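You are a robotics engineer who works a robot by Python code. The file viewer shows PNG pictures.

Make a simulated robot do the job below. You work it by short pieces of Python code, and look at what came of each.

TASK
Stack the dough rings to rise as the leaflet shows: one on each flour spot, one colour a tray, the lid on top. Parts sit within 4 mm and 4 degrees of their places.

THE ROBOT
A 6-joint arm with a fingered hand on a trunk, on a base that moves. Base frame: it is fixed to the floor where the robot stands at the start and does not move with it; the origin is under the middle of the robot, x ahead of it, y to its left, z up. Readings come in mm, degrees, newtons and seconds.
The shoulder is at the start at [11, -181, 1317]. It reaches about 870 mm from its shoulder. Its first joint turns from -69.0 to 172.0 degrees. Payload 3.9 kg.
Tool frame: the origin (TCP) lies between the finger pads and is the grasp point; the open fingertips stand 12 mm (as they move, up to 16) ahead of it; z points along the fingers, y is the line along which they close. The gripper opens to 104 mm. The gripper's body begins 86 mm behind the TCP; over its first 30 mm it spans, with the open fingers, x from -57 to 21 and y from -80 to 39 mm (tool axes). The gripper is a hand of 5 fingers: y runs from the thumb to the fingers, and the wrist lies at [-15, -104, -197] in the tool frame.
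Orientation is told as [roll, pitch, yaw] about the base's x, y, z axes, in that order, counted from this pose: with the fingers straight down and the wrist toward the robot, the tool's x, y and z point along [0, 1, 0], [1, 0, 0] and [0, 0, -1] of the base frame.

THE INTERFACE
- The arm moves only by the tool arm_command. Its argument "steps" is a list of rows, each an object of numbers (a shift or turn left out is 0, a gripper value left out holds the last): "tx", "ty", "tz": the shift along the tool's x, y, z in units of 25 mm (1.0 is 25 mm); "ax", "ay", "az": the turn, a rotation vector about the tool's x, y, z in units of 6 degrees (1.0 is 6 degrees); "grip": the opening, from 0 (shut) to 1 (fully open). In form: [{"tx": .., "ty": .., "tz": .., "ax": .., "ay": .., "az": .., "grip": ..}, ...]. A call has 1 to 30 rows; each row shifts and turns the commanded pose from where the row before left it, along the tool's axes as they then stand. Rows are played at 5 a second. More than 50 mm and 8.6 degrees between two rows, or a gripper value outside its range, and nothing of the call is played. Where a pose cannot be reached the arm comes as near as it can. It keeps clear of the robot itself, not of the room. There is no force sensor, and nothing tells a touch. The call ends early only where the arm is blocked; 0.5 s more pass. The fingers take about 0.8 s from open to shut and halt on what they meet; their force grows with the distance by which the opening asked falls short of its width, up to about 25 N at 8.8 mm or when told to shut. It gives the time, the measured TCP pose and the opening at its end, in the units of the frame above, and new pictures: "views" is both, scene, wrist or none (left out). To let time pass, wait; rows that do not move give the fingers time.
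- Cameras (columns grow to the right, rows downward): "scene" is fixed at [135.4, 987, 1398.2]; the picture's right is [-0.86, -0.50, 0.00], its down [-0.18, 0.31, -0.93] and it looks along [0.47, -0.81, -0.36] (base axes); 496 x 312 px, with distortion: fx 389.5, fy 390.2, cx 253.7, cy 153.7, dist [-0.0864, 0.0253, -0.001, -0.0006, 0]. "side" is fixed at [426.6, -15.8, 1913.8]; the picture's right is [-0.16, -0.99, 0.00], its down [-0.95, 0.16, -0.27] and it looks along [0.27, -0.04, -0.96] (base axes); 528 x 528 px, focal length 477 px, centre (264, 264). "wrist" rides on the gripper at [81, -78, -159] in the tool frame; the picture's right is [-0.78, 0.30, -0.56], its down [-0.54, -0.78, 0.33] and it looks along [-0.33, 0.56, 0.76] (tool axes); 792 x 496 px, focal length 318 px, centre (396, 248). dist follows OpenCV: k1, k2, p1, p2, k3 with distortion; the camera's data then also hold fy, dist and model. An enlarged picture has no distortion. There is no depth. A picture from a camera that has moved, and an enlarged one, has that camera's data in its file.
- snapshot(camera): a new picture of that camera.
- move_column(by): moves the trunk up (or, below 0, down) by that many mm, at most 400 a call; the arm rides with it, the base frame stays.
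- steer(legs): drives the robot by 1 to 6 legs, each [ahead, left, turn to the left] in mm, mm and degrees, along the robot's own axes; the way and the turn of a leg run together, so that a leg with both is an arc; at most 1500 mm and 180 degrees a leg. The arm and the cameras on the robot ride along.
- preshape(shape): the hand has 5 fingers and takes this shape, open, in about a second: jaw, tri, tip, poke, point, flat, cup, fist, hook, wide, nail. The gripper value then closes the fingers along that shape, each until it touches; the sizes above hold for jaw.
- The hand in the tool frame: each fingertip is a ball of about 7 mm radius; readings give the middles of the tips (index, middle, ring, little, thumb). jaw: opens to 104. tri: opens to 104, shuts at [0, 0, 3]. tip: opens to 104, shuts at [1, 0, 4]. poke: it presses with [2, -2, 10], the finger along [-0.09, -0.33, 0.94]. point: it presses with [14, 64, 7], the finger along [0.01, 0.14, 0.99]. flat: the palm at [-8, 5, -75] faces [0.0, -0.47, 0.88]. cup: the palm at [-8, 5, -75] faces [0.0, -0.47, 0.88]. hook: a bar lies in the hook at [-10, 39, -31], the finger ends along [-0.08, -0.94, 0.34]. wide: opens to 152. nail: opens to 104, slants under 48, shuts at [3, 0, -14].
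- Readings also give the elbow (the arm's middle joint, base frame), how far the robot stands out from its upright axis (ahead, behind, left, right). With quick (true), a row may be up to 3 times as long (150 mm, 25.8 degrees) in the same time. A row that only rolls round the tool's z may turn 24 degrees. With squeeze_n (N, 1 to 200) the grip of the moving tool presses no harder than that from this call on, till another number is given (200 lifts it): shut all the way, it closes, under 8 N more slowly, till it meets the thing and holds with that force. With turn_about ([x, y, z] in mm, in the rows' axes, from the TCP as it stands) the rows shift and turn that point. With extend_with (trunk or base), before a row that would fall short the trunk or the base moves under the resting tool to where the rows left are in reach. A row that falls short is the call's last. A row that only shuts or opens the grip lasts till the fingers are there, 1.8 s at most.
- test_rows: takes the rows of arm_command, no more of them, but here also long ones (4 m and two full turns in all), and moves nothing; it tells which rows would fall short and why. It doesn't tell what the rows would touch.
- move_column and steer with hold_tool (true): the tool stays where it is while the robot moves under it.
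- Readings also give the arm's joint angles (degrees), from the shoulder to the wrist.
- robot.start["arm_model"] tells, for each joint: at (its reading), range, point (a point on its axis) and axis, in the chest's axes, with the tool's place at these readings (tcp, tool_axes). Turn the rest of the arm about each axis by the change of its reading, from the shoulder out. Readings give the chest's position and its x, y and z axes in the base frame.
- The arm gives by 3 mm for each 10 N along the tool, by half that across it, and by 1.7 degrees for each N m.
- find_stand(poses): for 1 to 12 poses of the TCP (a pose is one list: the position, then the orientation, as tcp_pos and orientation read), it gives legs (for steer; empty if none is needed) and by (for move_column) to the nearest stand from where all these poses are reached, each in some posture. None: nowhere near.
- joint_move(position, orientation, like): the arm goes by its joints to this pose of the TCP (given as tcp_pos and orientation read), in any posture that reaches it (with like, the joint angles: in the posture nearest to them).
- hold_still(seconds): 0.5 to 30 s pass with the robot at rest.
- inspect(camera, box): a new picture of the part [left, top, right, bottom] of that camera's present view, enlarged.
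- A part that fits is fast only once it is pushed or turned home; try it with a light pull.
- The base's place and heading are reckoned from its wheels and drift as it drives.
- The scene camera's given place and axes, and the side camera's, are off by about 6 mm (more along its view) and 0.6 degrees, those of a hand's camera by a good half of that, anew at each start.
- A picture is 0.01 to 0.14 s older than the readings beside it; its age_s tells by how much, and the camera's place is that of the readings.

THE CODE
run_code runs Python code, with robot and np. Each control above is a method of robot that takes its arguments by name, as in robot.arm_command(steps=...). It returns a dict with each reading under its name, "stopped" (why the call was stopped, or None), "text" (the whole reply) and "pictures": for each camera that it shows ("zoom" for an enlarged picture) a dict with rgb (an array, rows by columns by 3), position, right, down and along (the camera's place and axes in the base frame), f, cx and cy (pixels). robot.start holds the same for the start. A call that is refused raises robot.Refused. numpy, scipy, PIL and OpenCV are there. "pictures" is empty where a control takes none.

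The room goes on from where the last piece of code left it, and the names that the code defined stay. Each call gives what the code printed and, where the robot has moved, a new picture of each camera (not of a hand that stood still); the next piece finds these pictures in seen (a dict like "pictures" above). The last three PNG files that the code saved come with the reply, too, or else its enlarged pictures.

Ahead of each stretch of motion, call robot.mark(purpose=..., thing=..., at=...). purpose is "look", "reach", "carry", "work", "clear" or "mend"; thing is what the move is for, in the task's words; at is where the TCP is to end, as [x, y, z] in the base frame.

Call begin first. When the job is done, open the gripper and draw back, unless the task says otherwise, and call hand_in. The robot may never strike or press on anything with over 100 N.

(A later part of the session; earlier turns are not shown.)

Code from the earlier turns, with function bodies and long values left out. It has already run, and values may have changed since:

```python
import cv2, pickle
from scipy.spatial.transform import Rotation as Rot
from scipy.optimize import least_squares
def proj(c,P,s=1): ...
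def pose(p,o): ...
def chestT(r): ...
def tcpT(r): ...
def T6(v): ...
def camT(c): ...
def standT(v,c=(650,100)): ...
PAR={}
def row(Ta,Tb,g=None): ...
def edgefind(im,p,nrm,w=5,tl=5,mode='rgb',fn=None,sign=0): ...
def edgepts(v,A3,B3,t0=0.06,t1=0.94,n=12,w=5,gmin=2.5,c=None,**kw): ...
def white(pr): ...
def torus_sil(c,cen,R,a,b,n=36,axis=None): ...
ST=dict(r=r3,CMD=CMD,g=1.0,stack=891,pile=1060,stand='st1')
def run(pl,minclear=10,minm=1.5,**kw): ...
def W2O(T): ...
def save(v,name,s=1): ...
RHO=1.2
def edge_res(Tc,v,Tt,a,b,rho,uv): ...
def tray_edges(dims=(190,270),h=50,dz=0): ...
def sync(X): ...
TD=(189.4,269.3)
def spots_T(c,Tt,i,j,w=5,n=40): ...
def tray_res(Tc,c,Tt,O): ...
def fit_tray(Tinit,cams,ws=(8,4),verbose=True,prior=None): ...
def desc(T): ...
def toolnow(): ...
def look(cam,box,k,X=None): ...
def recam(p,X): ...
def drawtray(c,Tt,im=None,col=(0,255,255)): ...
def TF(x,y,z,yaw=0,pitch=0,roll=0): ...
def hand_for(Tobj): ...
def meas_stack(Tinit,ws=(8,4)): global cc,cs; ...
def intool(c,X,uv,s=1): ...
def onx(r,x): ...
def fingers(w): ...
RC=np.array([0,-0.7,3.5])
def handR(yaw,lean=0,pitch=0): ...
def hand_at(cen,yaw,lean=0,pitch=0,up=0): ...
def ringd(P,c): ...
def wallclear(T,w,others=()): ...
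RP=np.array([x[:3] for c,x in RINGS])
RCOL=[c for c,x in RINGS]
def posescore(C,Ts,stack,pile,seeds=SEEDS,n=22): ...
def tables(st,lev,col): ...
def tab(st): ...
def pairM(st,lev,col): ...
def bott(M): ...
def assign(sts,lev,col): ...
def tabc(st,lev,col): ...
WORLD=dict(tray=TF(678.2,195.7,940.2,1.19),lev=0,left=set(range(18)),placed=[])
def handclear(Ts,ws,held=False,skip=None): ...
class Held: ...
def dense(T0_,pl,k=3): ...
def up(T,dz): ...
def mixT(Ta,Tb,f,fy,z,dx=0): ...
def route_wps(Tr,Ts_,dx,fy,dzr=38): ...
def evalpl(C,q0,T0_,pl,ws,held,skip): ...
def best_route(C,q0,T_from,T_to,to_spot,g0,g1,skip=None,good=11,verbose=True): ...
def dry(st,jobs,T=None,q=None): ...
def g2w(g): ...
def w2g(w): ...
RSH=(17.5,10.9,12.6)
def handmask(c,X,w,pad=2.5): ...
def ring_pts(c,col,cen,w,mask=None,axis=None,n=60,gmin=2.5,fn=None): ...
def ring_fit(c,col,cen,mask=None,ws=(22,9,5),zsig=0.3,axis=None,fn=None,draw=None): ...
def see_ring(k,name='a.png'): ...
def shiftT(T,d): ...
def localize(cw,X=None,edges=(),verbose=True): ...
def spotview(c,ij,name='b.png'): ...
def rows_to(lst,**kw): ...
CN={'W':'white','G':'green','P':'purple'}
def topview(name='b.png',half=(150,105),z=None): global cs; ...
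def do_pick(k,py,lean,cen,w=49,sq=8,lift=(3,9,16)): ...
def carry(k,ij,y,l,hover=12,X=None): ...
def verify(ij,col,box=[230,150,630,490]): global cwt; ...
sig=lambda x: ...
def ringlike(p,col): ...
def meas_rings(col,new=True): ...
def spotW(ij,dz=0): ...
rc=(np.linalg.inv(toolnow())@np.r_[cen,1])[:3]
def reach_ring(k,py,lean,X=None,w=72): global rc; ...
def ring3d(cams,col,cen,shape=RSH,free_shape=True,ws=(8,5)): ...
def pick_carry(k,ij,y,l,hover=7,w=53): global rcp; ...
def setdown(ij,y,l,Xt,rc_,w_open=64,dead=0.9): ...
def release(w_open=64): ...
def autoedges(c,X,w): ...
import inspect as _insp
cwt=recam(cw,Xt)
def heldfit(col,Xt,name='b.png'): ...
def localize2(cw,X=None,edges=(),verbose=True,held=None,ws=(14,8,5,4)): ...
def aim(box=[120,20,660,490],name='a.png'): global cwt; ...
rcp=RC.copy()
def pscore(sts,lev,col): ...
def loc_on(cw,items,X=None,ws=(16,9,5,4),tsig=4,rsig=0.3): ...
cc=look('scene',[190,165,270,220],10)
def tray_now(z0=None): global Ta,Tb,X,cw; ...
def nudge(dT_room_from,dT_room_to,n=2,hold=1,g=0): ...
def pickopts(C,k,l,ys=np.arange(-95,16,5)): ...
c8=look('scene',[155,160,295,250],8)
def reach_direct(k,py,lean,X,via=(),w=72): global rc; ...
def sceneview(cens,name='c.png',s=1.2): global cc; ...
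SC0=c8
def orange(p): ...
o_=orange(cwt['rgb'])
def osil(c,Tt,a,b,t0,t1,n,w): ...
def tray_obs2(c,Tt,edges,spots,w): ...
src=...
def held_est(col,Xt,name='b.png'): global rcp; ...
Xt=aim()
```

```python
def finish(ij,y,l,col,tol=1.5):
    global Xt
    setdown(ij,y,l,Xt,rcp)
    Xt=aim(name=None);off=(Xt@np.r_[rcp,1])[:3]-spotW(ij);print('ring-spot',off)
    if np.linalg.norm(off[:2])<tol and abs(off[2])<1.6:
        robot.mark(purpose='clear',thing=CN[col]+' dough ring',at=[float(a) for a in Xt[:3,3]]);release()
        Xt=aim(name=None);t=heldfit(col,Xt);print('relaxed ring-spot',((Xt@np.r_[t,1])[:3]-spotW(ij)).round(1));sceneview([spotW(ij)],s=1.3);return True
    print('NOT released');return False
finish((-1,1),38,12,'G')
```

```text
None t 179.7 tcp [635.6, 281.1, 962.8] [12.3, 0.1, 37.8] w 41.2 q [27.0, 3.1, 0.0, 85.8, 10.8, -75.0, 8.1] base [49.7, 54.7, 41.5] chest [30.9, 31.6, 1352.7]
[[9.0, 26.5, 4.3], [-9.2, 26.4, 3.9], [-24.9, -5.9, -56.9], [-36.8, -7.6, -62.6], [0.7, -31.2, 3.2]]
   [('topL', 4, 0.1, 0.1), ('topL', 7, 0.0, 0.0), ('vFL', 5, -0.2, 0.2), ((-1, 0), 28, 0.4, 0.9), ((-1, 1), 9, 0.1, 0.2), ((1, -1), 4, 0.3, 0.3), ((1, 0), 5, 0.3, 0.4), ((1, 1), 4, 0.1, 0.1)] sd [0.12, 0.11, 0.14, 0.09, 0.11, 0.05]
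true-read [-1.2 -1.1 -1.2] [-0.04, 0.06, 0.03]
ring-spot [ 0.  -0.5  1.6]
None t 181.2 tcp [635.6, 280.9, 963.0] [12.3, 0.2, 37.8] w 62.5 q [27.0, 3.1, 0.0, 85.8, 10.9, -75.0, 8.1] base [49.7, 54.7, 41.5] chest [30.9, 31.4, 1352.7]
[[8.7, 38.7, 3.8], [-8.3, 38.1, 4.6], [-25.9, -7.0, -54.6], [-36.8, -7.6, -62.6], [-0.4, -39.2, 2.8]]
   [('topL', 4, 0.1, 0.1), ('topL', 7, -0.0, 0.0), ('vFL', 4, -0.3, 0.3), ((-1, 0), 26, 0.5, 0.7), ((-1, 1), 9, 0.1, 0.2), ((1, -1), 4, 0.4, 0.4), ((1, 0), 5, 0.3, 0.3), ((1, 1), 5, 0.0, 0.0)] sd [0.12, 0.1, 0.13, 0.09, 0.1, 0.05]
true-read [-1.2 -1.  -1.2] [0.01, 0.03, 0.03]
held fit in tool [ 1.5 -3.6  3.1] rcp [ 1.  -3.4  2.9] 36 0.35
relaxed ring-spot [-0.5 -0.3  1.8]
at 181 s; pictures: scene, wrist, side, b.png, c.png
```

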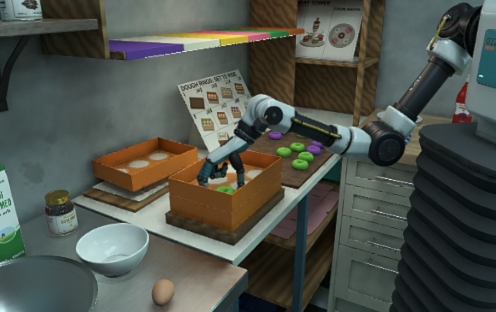

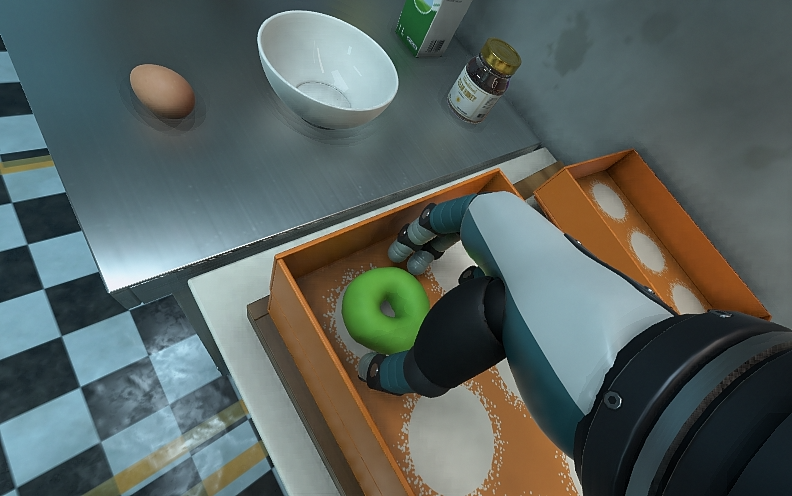

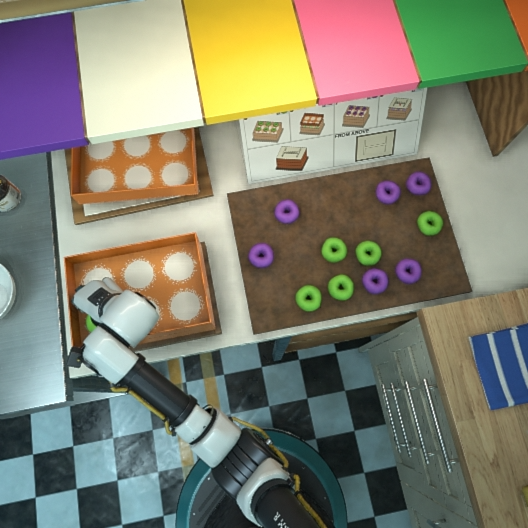

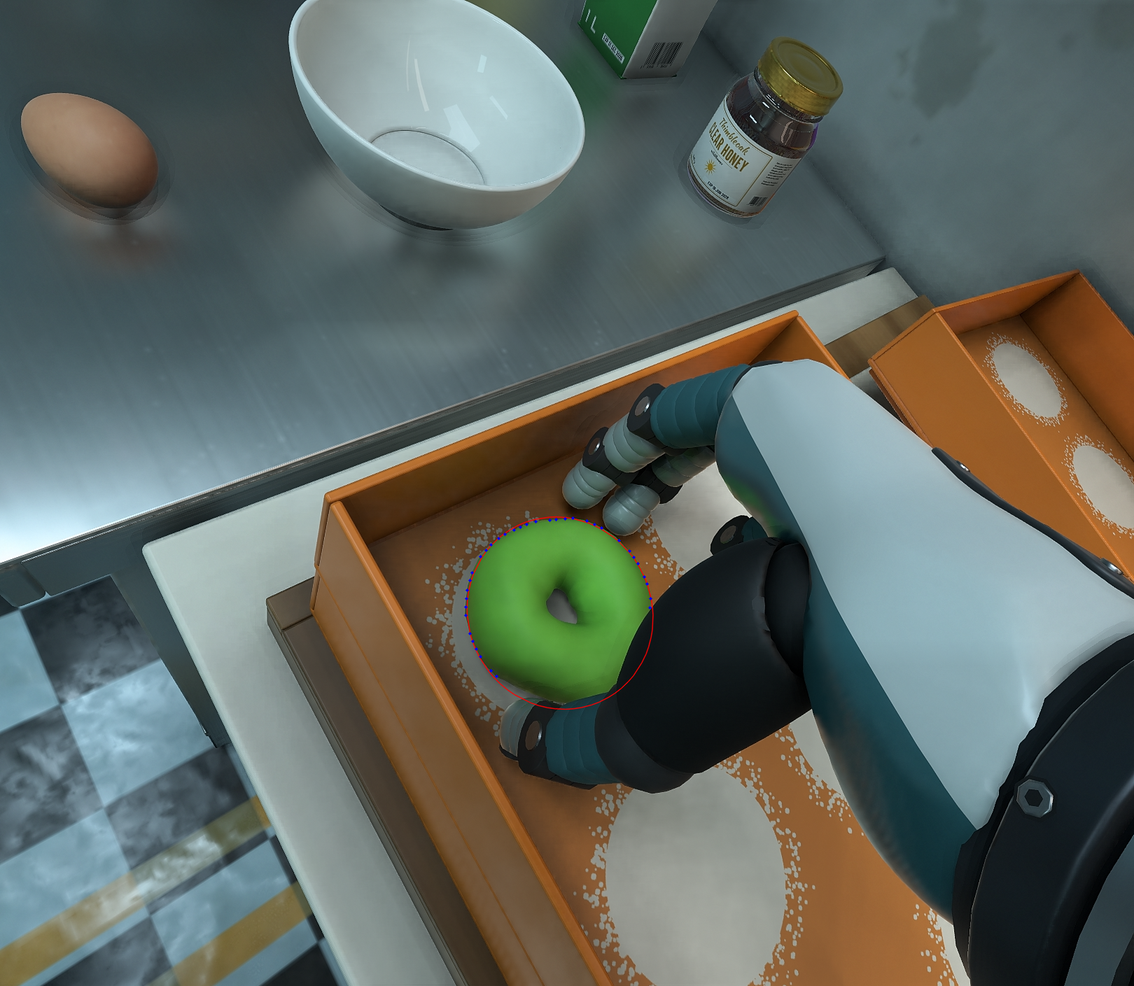

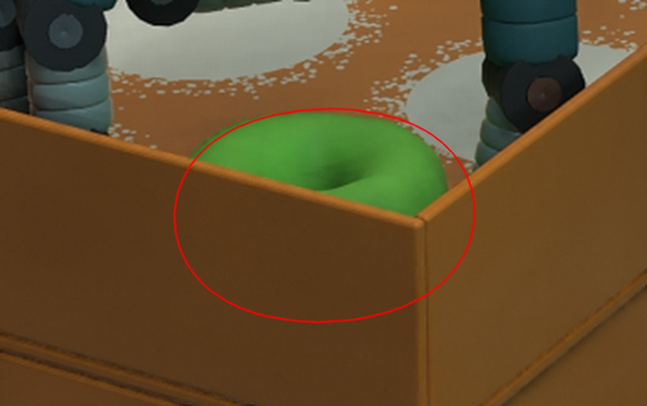

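```python
cen=reach_ring(14,-42,-18,Xt)
WORLD['placed'].append((-1,1));meas_rings('G')
```

```text
route 13.5 (0, np.float64(0.46), {'m': 13, 'sg': 40, 'c': 35, 'hc': np.float64(8.7), 'dq': 8, 'n': 18})
rows 18 ikerr 0.0 margin 13.0 sig 40.0 clear (35, 'stack', 6) dq 8.0 qend [-14.  47.  92.   9. -91.  83.]
None t 185.9 tcp [632.3, -226.4, 888.3] [-17.7, 0.0, -41.5] w 71.2 q [-14.9, 47.9, 0.0, 94.0, 8.8, -92.1, 83.8] base [49.7, 54.7, 41.5] chest [31.7, 27.3, 1352.0]
cmd-meas [ 0.4 -0.1 -0.7] [0.09, -0.3, 0.29]
[[9.0, 42.2, 3.8], [-8.0, 41.6, 3.9], [-25.9, -7.0, -54.6], [-36.8, -7.6, -62.6], [-0.6, -42.6, 3.3]]
ring 14 seen-known [0.5 2.4 1.6] 42 0.31
ring in tool [ 2.1 -1.6  2.3]
(-1, 1) off x 1.2 y 0.2  |1.2|  (to base 0.5)  size 57.4 x 58.7
at 186 s; pictures: scene, wrist, side, a.png, b.png
```

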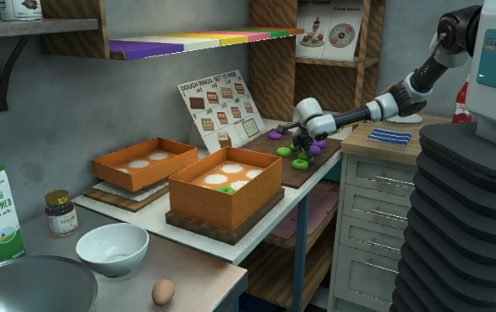

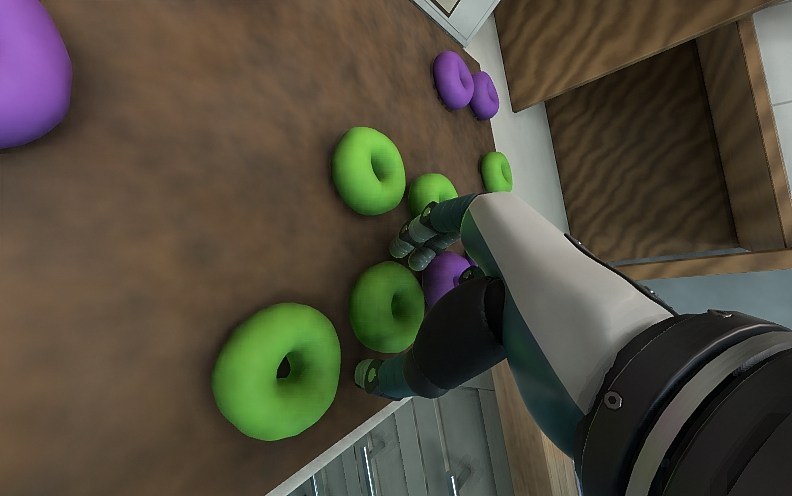

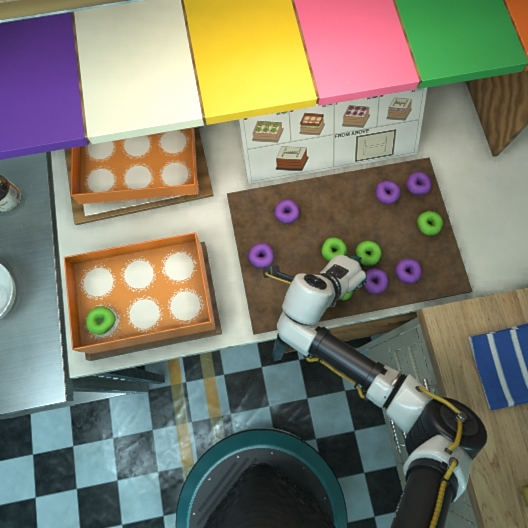

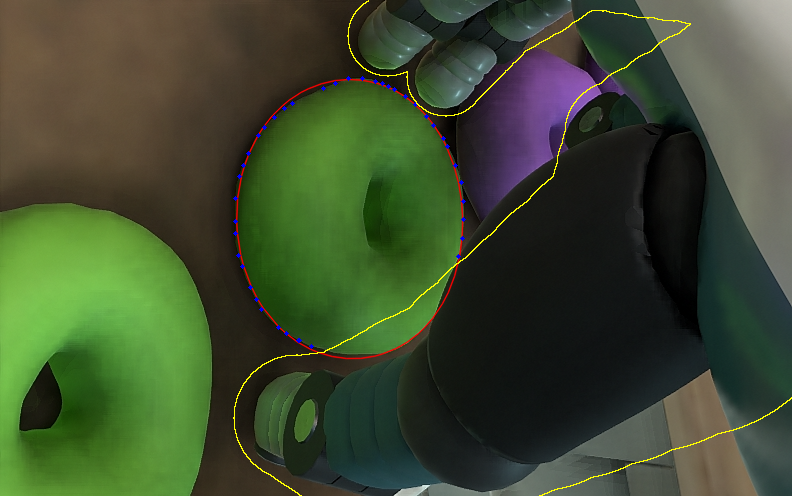

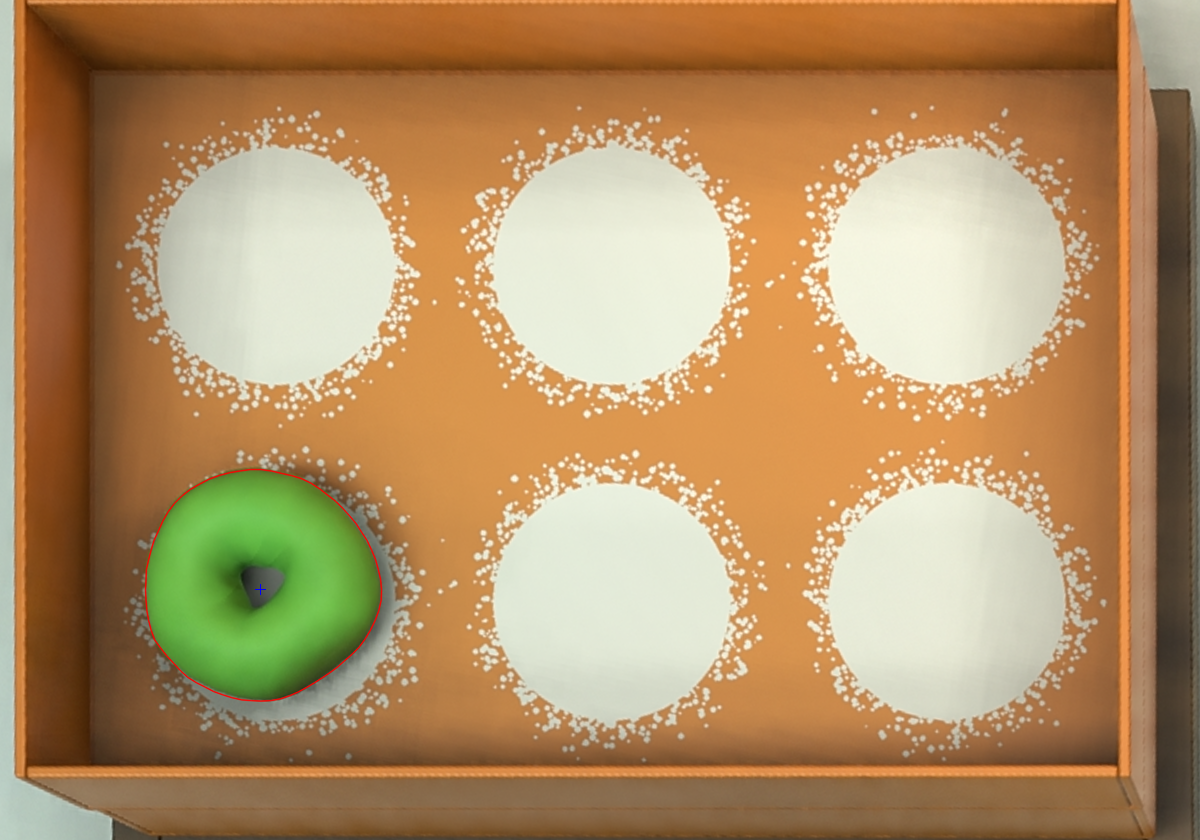

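```python
def pick_carry(k,ij,y,l,hover=7,w=53):
    global rcp,rc
    X0=toolnow();d=np.array([rc[0]-RC[0],rc[1]-RC[1],0.5*(rc[2]-RC[2])]);d=np.where(np.abs(d)>1.2,d,0);X=shiftT(X0,X0[:3,:3]@d);rc=rc-d
    rcp=np.array([0.7*rc[0],-1.0,rc[2]]);Tt=hand_at(spotW(ij),y,l);Tt[:3,3]-=Tt[:3,:3]@(rcp-RC)
    robot.mark(purpose='carry',thing=CN[RCOL[k]]+' dough ring onto its flour spot',at=[float(a) for a in Tt[:3,3]])
    WORLD['left'].discard(k);S=standT(PAR[ST['stand']]);g=w2g(w)
    pl,Q,s=best_route(S@chestT(ST['r']),np.array(ST['r']['joint angles']),X,up(Tt,hover),True,g,g,k);assert s>1.5,s
    pl=[(X,w2g(62)),(X,g),(X,g),(X,g)]+pl
    ST['CMD']=W2O(X0);run([(W2O(T),g) for T,g in pl],squeeze_n=8);print(ST['r']['fingertips'])
    assert 36<ST['r']['gripper_width']<50,'grip width odd'
    Xt=aim();held_est(RCOL[k],Xt,None);print('ring-spot',(Xt@np.r_[rcp,1])[:3]-spotW(ij));sceneview([(Xt@np.r_[rcp,1])[:3]],s=1.3);return Xt
Xt=pick_carry(14,(1,-1),54,-18)
```

```text
route 17.9 (0, np.float64(0.68), {'m': 20, 'sg': 45, 'c': 30, 'hc': np.float64(8.1), 'dq': 9, 'n': 18})
rows 22 ikerr 0.0 margin 20.0 sig 45.0 clear (30, 'stack', 6) dq 9.0 qend [ 19.  22.  91.  15. -70. -18.]
None t 191.4 tcp [726.1, 113.3, 962.8] [-18.1, 0.3, 54.0] w 43.1 q [19.9, 21.4, 0.0, 90.4, 14.3, -70.4, -18.6] base [49.7, 54.7, 41.5] chest [31.0, 28.2, 1352.0]
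cmd-meas [-5.2  0.7  3.7] [-0.34, 0.1, -0.09]
[[8.7, 29.5, 3.3], [-7.9, 27.3, 3.8], [-25.3, -6.7, -56.7], [-35.8, -8.4, -63.4], [0.6, -30.4, 2.5]]
   [('topB', 5, -0.3, 0.3), ('topR', 6, -1.1, 1.1), ((-1, -1), 42, 0.7, 0.7), ((-1, 0), 39, 0.4, 0.4), ((-1, 1), 9, 0.9, 0.9), ((1, -1), 20, 0.6, 0.6), ((1, 0), 39, 0.4, 0.5), ((1, 1), 30, 0.2, 0.3)] sd [0.05, 0.05, 0.06, 0.05, 0.05, 0.02]
true-read [-1.4  0.2  0.6] [-0.0, 0.12, 0.01]
held fit in tool [ 2.1 -4.4  1.7] rcp [ 0.  -1.   2.3] 14 0.47
mid -1.0 rcp -> [ 0.8 -3.   2.3]
ring-spot [ 2.  -1.7  3.6]
at 191 s; pictures: scene, wrist, side, a.png, c.png
```

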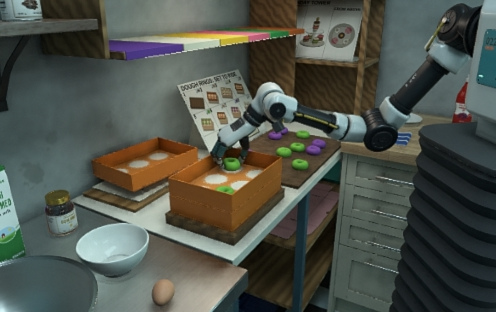

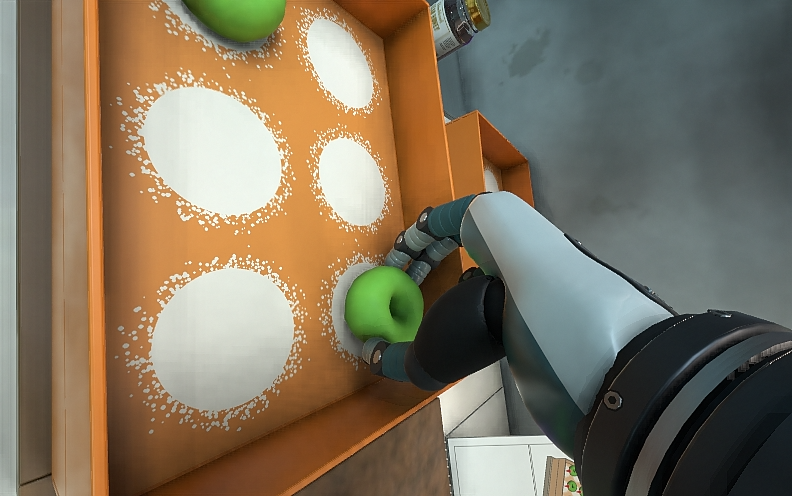

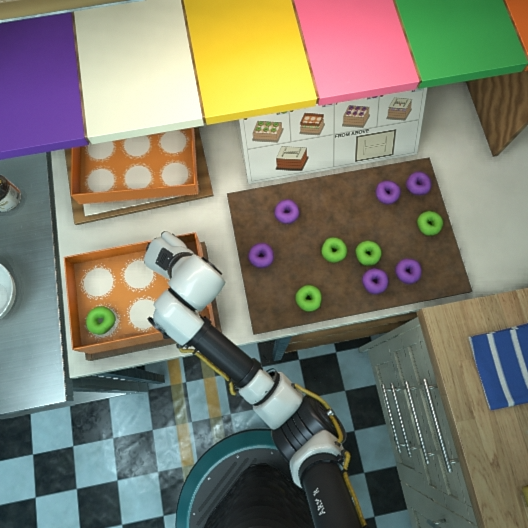

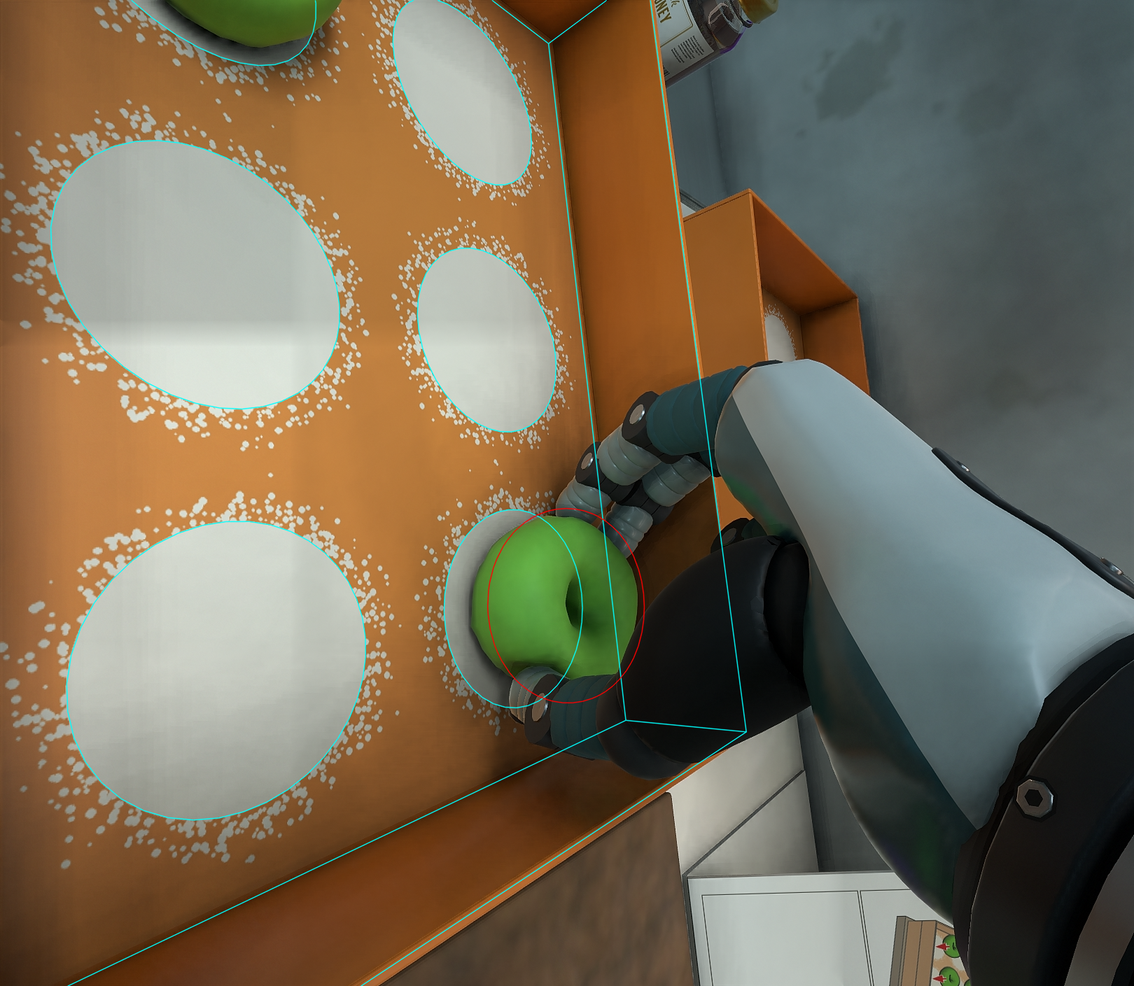

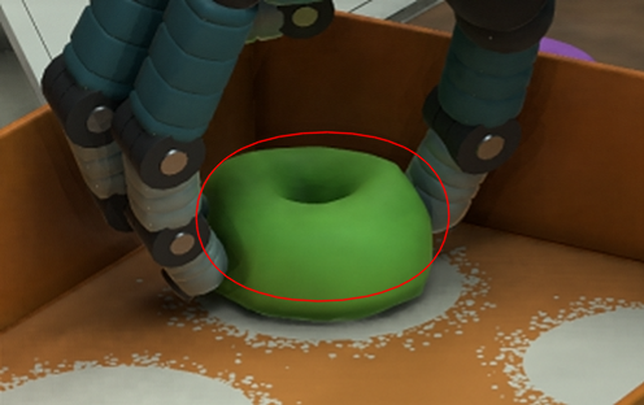

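```python
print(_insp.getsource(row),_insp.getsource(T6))
def rowT(rw):
    T=np.eye(4);T[:3,3]=[25*rw.get(k,0) for k in('tx','ty','tz')];T[:3,:3]=Rot.from_rotvec(np.radians([6*rw.get(k,0) for k in('ax','ay','az')])).as_matrix();return T
S=standT(PAR[ST['stand']])
Ta_=pose([635.6,280.9,963.0],[12.3,0.2,37.8]);Tb_=pose([632.3,-226.4,888.3],[-17.7,0,-41.5]);Tc_=tcpT(ST['r'])
MA=np.linalg.inv(W2O(shiftT(S@Ta_,[-1.2,-1,-1.2])))@W2O(up(hand_at(RP[14],-42,-18),0.5));MB=np.linalg.inv(Tb_)@ST['CMD']
LOG=[(np.eye(4),Ta_),(MA,Tb_),(MA@MB,Tc_)]
def realcmd(verbose=False,n=10):
    L=LOG[-n:];Mi=np.linalg.inv(L[-1][0]);T0=L[-1][1]
    def f(x):
        out=[]
        for M,T in L:
            D=np.linalg.inv(T)@T0@T6(x)@Mi@M;out.append(np.r_[D[:3,3]/1.0,np.degrees(Rot.from_matrix(D[:3,:3]).as_rotvec())/0.25])
        return np.concatenate(out)
    s=least_squares(f,np.zeros(6),loss='soft_l1',f_scale=1.5)
    if verbose:print(s.x.round(2).tolist());print((s.fun.reshape(-1,6)*[1,1,1,.25,.25,.25]).round(2).tolist())
    return T0@T6(s.x)
realcmd(True)
```

```text
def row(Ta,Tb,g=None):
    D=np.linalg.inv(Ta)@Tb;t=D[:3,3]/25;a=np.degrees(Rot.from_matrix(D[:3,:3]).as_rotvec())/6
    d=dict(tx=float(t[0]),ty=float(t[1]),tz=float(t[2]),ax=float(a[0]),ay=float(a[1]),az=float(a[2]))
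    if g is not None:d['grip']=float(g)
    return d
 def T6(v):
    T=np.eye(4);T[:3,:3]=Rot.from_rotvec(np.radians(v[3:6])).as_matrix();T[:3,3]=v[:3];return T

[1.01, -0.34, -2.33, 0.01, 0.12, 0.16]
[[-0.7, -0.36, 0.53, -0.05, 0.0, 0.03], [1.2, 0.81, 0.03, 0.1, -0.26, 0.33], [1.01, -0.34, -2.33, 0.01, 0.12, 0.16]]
at 191 s; pictures: none, as the robot has not moved
```

```python
def cmd(rows,**kw):
    r=robot.arm_command(steps=rows,**kw);M=LOG[-1][0]
    for rw in rows:M=M@rowT(rw)
    if r['stopped']:LOG[:]=[(np.eye(4),tcpT(r))]
    elif np.abs(M-LOG[-1][0]).max()>1e-6:LOG.append((M,tcpT(r)))
    return r
exec(_insp.getsource(run).replace('robot.arm_command(steps=rows,**kw)','cmd(rows,**kw)'))
exec(_insp.getsource(rows_to).replace('robot.arm_command(steps=mkrows(pl),**kw)','cmd(mkrows(pl),**kw)'))
def blendin(pl,X,n0=0,n=6):
    """pl in room frame from true pose X -> odometry poses that start at the real commanded pose"""
    Rc=realcmd();E=np.linalg.inv(W2O(X))@Rc;v=np.r_[E[:3,3],np.degrees(Rot.from_matrix(E[:3,:3]).as_rotvec())];ST['CMD']=Rc
    n=min(n,max(1,len(pl)-n0))
    return [(W2O(T)@T6(v*np.clip(1-(i+1-n0)/n,0,1)),g) for i,(T,g) in enumerate(pl)]
def reach_ring(k,py,lean,X=None,w=72):
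    global rc
    X=toolnow() if X is None else X;Tp=hand_at(RP[k],py,lean);S=standT(PAR[ST['stand']])
    robot.mark(purpose='reach',thing=CN[RCOL[k]]+' dough ring',at=[float(a) for a in Tp[:3,3]])
    pl,Q,s=best_route(S@chestT(ST['r']),np.array(ST['r']['joint angles']),X,up(Tp,0.5),False,ST['g'],w2g(w),k);assert s>0.5,s
    run(blendin(pl,X,2),minm=0.5)
    cen,n,e=see_ring(k);rc=(np.linalg.inv(toolnow())@np.r_[cen,1])[:3];print('ring in tool',rc);return cen
def wallmask(c):
    T=WORLD['tray'];m=np.zeros(c['rgb'].shape[:2],np.uint8);o=(np.linalg.inv(T)@np.r_[c['position'],1])[:3]
    for ok,a,b in ((o[0]<-92,(-91,135),(-91,-135)),(o[0]>92,(91,135),(91,-135)),(o[1]>132,(95,131),(-95,131)),(o[1]<-132,(95,-131),(-95,-131))):
        if not ok:continue
        for t in np.linspace(0,1,10)[:-1]:
            p=np.array(a)*(1-t)+np.array(b)*t;q=np.array(a)*(1-t-1/9)+np.array(b)*(t+1/9)
            P=np.array([[*p,1.8],[*q,1.8],[*q,-50],[*p,-50]])@T[:3,:3].T+T[:3,3]
            if ((P-c['position'])@c['along']).min()>20:cv2.fillConvexPoly(m,proj(c,P).astype(np.int32),1)
    return m
def fit2(col,Xt,c0,sq=True,name='c.png',zsig=2.5):
    """ring centre from wrist and scene outlines, with a squeezed shape"""
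    global cc
    uv=proj(SC0,np.array(c0)[None])[0];u=(uv[0]-SC0['cx'])/SC0['f']*389.5+253.7;v=(uv[1]-SC0['cy'])/SC0['f']*390+153.7
    cc=look('scene',[u-24,v-16,u+24,v+14],10);yv=Xt[:3,1].copy();yv[2]=0;yv/=np.linalg.norm(yv);Rz=np.c_[np.cross(yv,[0,0,1]),yv,[0,0,1]]
    s0=np.array([1.05,0.88,1.06]) if sq else np.array([1.02,0.98,1.03]);x=np.r_[c0,s0];w_=ST['r']['gripper_width']
    cams=[(cwt,handmask(cwt,Xt,w_,1.5)|wallmask(cwt)),(cc,handmask(cc,Xt,w_,1.0)|wallmask(cc))]
    for w in (20,12,6):
        OB=[ring_pts(c,col,x[:3],w,m,Rz@np.diag(x[3:]),gmin=4) for c,m in cams]
        def f(y):
            return np.concatenate([(torus_sil(c,y[:3],*RSH,n=60,axis=Rz@np.diag(y[3:]))[2][o[:,0].astype(int)]-o[:,1])*np.linalg.norm(c['position']-y[:3])/c['f']/1.2 for (c,m),o in zip(cams,OB)]+[(y[:3]-c0)/[4,4,zsig],(y[3:]-s0)/0.015])
        s=least_squares(f,x,loss='cauchy',f_scale=1.5,diff_step=1e-4,x_scale=[1,1,1,.03,.03,.03]);x=s.x
    ims=[]
    for (c,m),o in zip(cams,OB):
        im=c['rgb'].copy();P=torus_sil(c,x[:3],*RSH,n=60,axis=Rz@np.diag(x[3:]))[0];cv2.polylines(im,[(P*16-8).astype(np.int32)],True,(255,0,0),1,cv2.LINE_AA,4)
        for p in o[:,2:]:cv2.circle(im,(int(p[0]),int(p[1])),2,(0,0,255),-1)
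        u,v=P.mean(0).astype(int);im=cv2.copyMakeBorder(im,200,200,200,200,0);ims.append(im[v+20:v+380,u:u+400])
    if name:save(np.hstack(ims),name,1.3)
    t=(np.linalg.inv(Xt)@np.r_[x[:3],1])[:3];print('two-view: in tool',t.round(1),'scale',x[3:].round(2).tolist(),[len(o) for o in OB]);return t
t=fit2('G',Xt,(Xt@np.r_[rcp,1])[:3]);print((Xt@np.r_[t,1])[:3]-spotW((1,-1)))
```

```text
two-view: in tool [ 0.1 -2.   7.6] scale [1.06, 0.94, 1.07] [25, 35]
[ 4.4 -2.3 -1.2]
at 191 s; pictures: c.png
```

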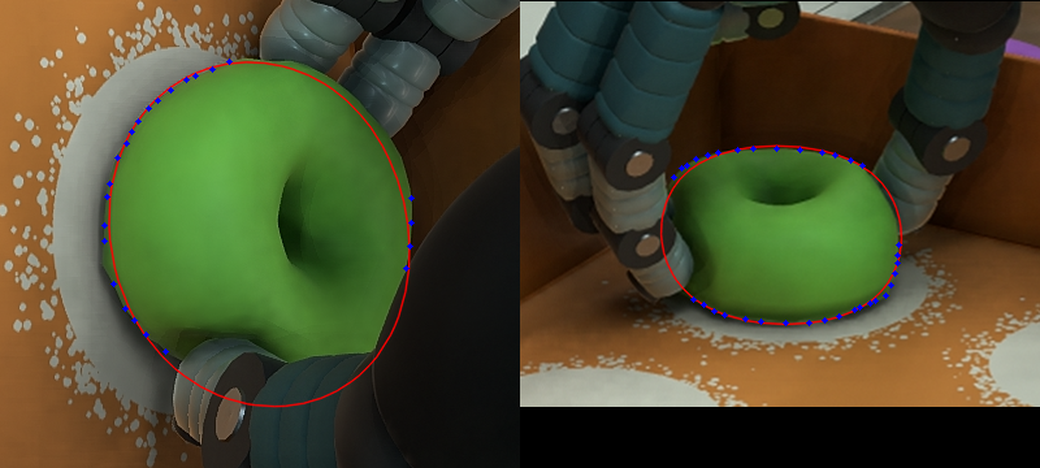

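```python
for dz in (0,1,2):
    c0=spotW((1,-1))+[2.5,-1.5,dz];t=fit2('G',Xt,c0,zsig=0.1,name='c.png' if dz==1 else None);print(dz,(Xt@np.r_[t,1])[:3]-spotW((1,-1)))
```

```text
two-view: in tool [ 0.9 -1.8  6.2] scale [1.05, 0.95, 1.07] [28, 35]
0 [ 3.5 -1.4 -0.1]
two-view: in tool [ 0.2 -1.9  7.3] scale [1.06, 0.94, 1.07] [25, 36]
1 [ 4.3 -2.1 -0.9]
two-view: in tool [ 0.  -1.8  7.4] scale [1.06, 0.94, 1.06] [25, 37]
2 [ 4.5 -2.1 -1. ]
at 191 s; pictures: c.png
```

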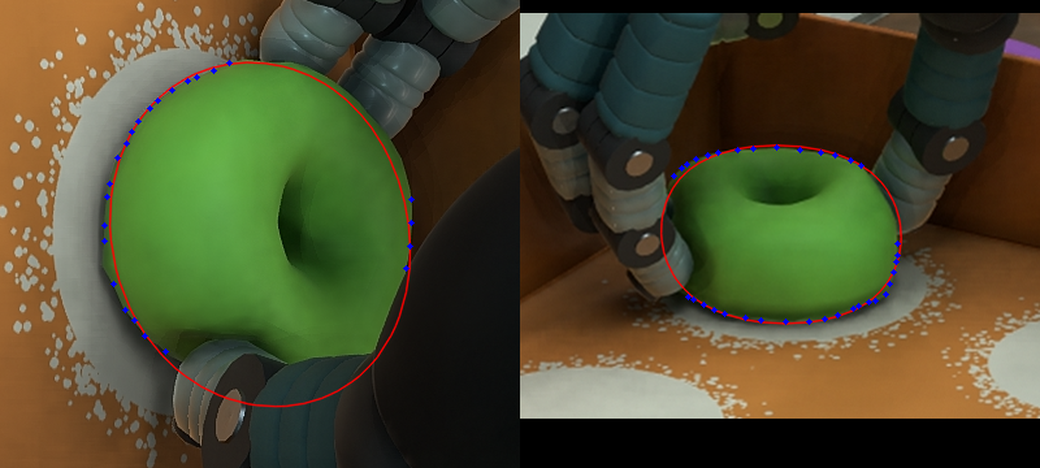

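```python
PAR['st6'][:2]+=[-0.8,-0.6]
rcp=(np.linalg.inv(Xt)@np.r_[spotW((1,-1))+[3.6,-1.4,0.7],1])[:3];print(rcp)
sync(Xt);d=np.array([-3.5,1.3,0]);w_=g2w(ST['g'])
rows_to([(up(shiftT(Xt,d*0.55),1.2),w_),(up(shiftT(Xt,d),0.8),w_),(up(shiftT(Xt,d),-0.8),w_),(up(shiftT(Xt,d),-0.8),w_)])
Xt=aim();print('ring-spot',(Xt@np.r_[rcp,1])[:3]-spotW((1,-1)))
t=fit2('G',Xt,spotW((1,-1)),zsig=0.1);print((Xt@np.r_[t,1])[:3]-spotW((1,-1)))
```

```text
[ 0.6 -1.8  5.4]
None t 192.9 tcp [721.6, 116.0, 963.9] [-18.1, 0.3, 54.0] w 43.1 q [19.4, 21.1, 0.0, 91.3, 13.8, -70.8, -18.2] base [49.7, 54.7, 41.5] chest [30.9, 28.2, 1352.0]
[[8.7, 29.5, 3.3], [-7.9, 27.3, 3.8], [-25.3, -6.7, -56.7], [-35.8, -8.4, -63.4], [0.6, -30.4, 2.5]]
   [('topB', 5, -0.2, 0.2), ('topR', 6, -1.0, 1.0), ((-1, -1), 41, 0.6, 0.6), ((-1, 0), 38, 0.3, 0.4), ((-1, 1), 10, 0.9, 0.9), ((1, -1), 19, 0.6, 0.6), ((1, 0), 39, 0.4, 0.5), ((1, 1), 33, 0.2, 0.3)] sd [0.05, 0.06, 0.06, 0.05, 0.06, 0.02]
true-read [-0.6 -0.5 -0.3] [0.04, 0.11, -0.01]
ring-spot [-0.8  0.   0.9]
two-view: in tool [ 0.6 -1.6  6.5] scale [1.05, 0.95, 1.07] [26, 37]
[-0.5 -0.  -0.1]
at 193 s; pictures: scene, wrist, side, a.png, c.png
```

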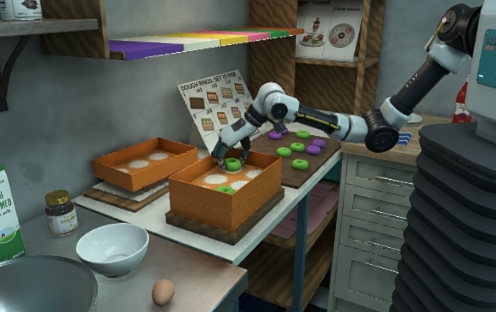

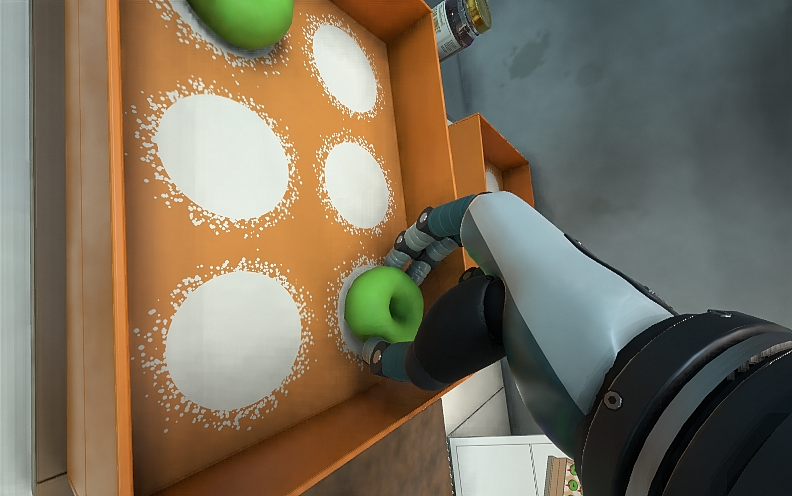

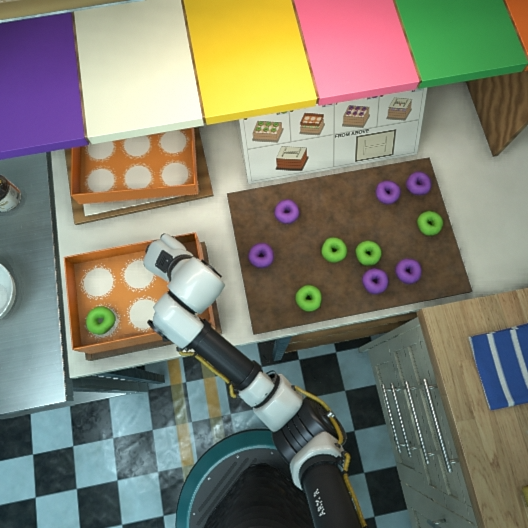

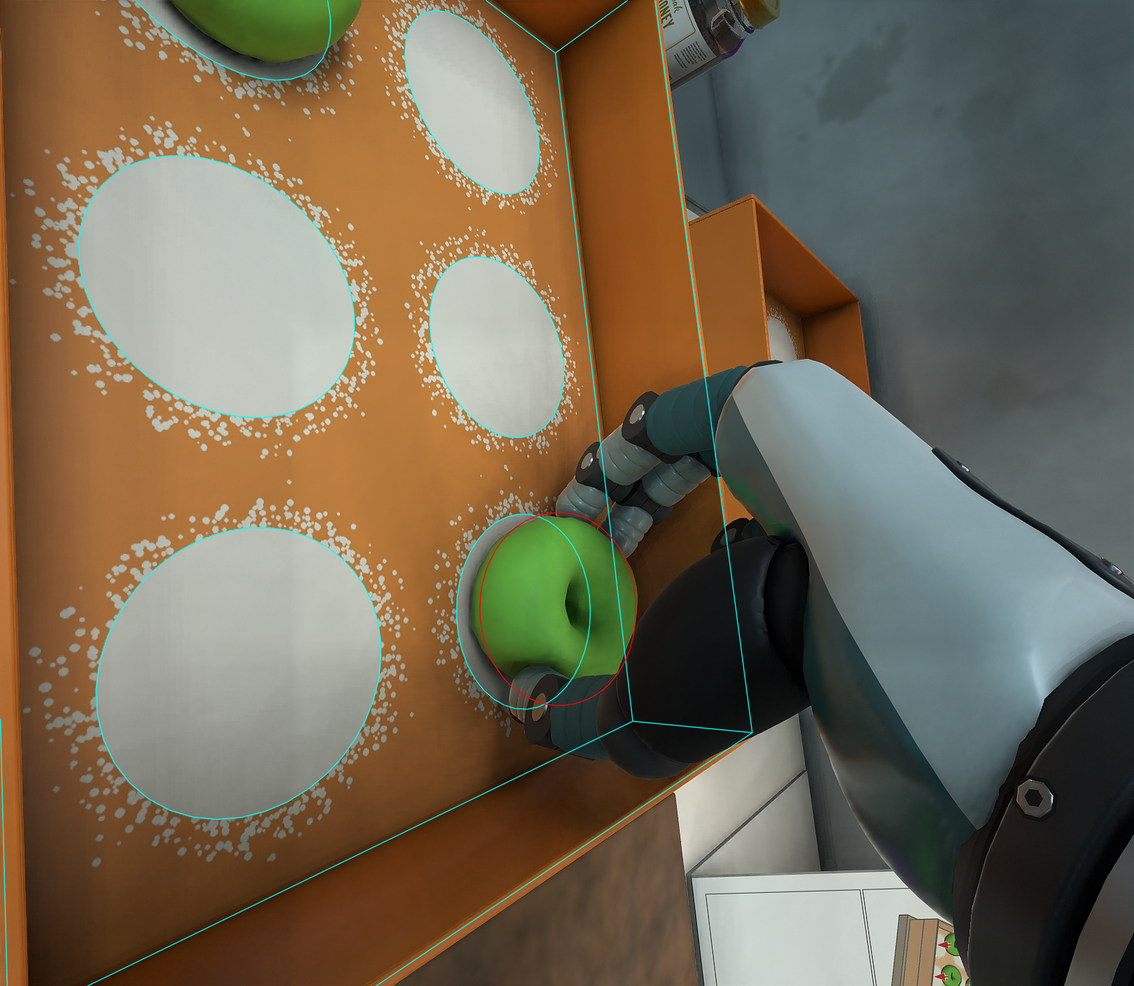

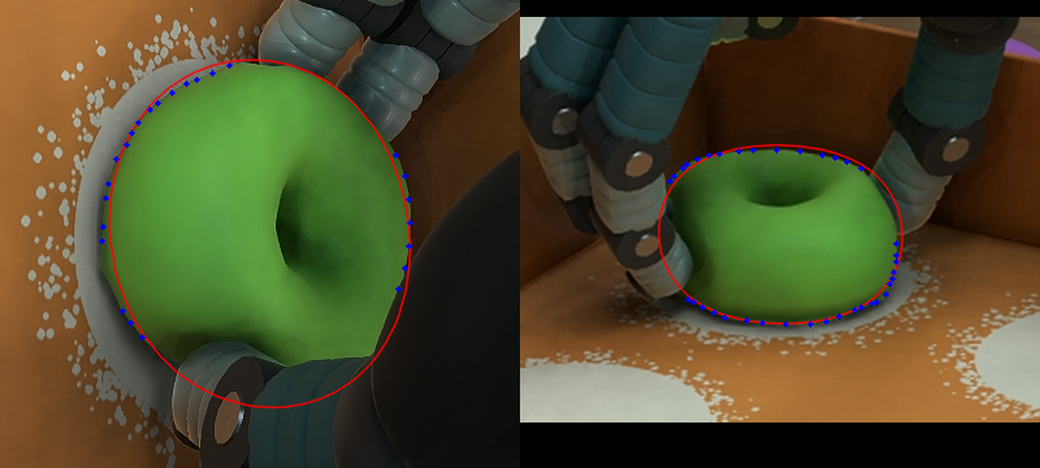

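```python
robot.mark(purpose='clear',thing='green dough ring',at=[float(a) for a in Xt[:3,3]]);release()
Xt=aim(name=None);t=fit2('G',Xt,spotW((1,-1)),sq=False,zsig=0.1);off=(Xt@np.r_[t,1])[:3]-spotW((1,-1));print('relaxed',off)
if np.linalg.norm(off[:2])<2.8:
    cen=reach_ring(13,-35,0,Xt);WORLD['placed'].append((1,-1));meas_rings('G')
```

```text
None t 194.4 tcp [721.7, 115.9, 964.2] [-18.1, 0.2, 54.0] w 61.9 q [19.4, 21.1, 0.0, 91.3, 13.8, -70.8, -18.2] base [49.7, 54.7, 41.5] chest [30.9, 28.1, 1352.0]
[[8.4, 37.9, 4.0], [-8.2, 37.9, 4.2], [-23.8, -7.0, -55.3], [-35.3, -8.0, -61.4], [-0.1, -38.5, 3.3]]
   [('topB', 5, -0.2, 0.2), ('topR', 6, -0.9, 0.9), ((-1, -1), 41, 0.7, 0.7), ((-1, 0), 38, 0.3, 0.4), ((-1, 1), 10, 1.0, 1.0), ((1, -1), 19, 0.5, 0.5), ((1, 0), 40, 0.4, 0.5), ((1, 1), 36, 0.2, 0.3)] sd [0.05, 0.06, 0.06, 0.05, 0.06, 0.02]
true-read [-0.6 -0.4 -0.4] [-0.04, 0.16, -0.0]
two-view: in tool [ 0.3 -0.5  8.2] scale [1.02, 1.0, 1.04] [39, 43]
relaxed [ 0.9  0.4 -1.4]
  route 13.5 (0, np.float64(0.59), {'m': 30, 'sg': 35, 'c': 43, 'hc': np.float64(6.1), 'dq': 11, 'n': 17})
rows 17 ikerr 0.0 margin 30.0 sig 35.0 clear (43, 'stack', 6) dq 11.0 qend [-24.  47. 106.   6. -79.  96.]
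None t 198.8 tcp [621.1, -153.5, 886.8] [0.4, 0.0, -34.9] w 70.0 q [-24.4, 47.8, 0.0, 106.5, 5.7, -78.9, 97.1] base [49.7, 54.7, 41.5] chest [31.3, 27.0, 1351.3]
cmd-meas [0.3 1.5 1. ] [0.0, -0.4, -0.09]
ring 13 seen-known [-0.1 -0.1  0.1] 38 0.39
ring in tool [ 1.2 -1.4  2.9]
(-1, 1) off x 1.2 y 0.2  |1.2|  (to base 0.5)  size 57.4 x 58.7
(1, -1) off x 0.7 y 0.4  |0.9|  (to base 1.0)  size 56.3 x 58.9
at 199 s; pictures: scene, wrist, side, c.png, a.png, b.png
```

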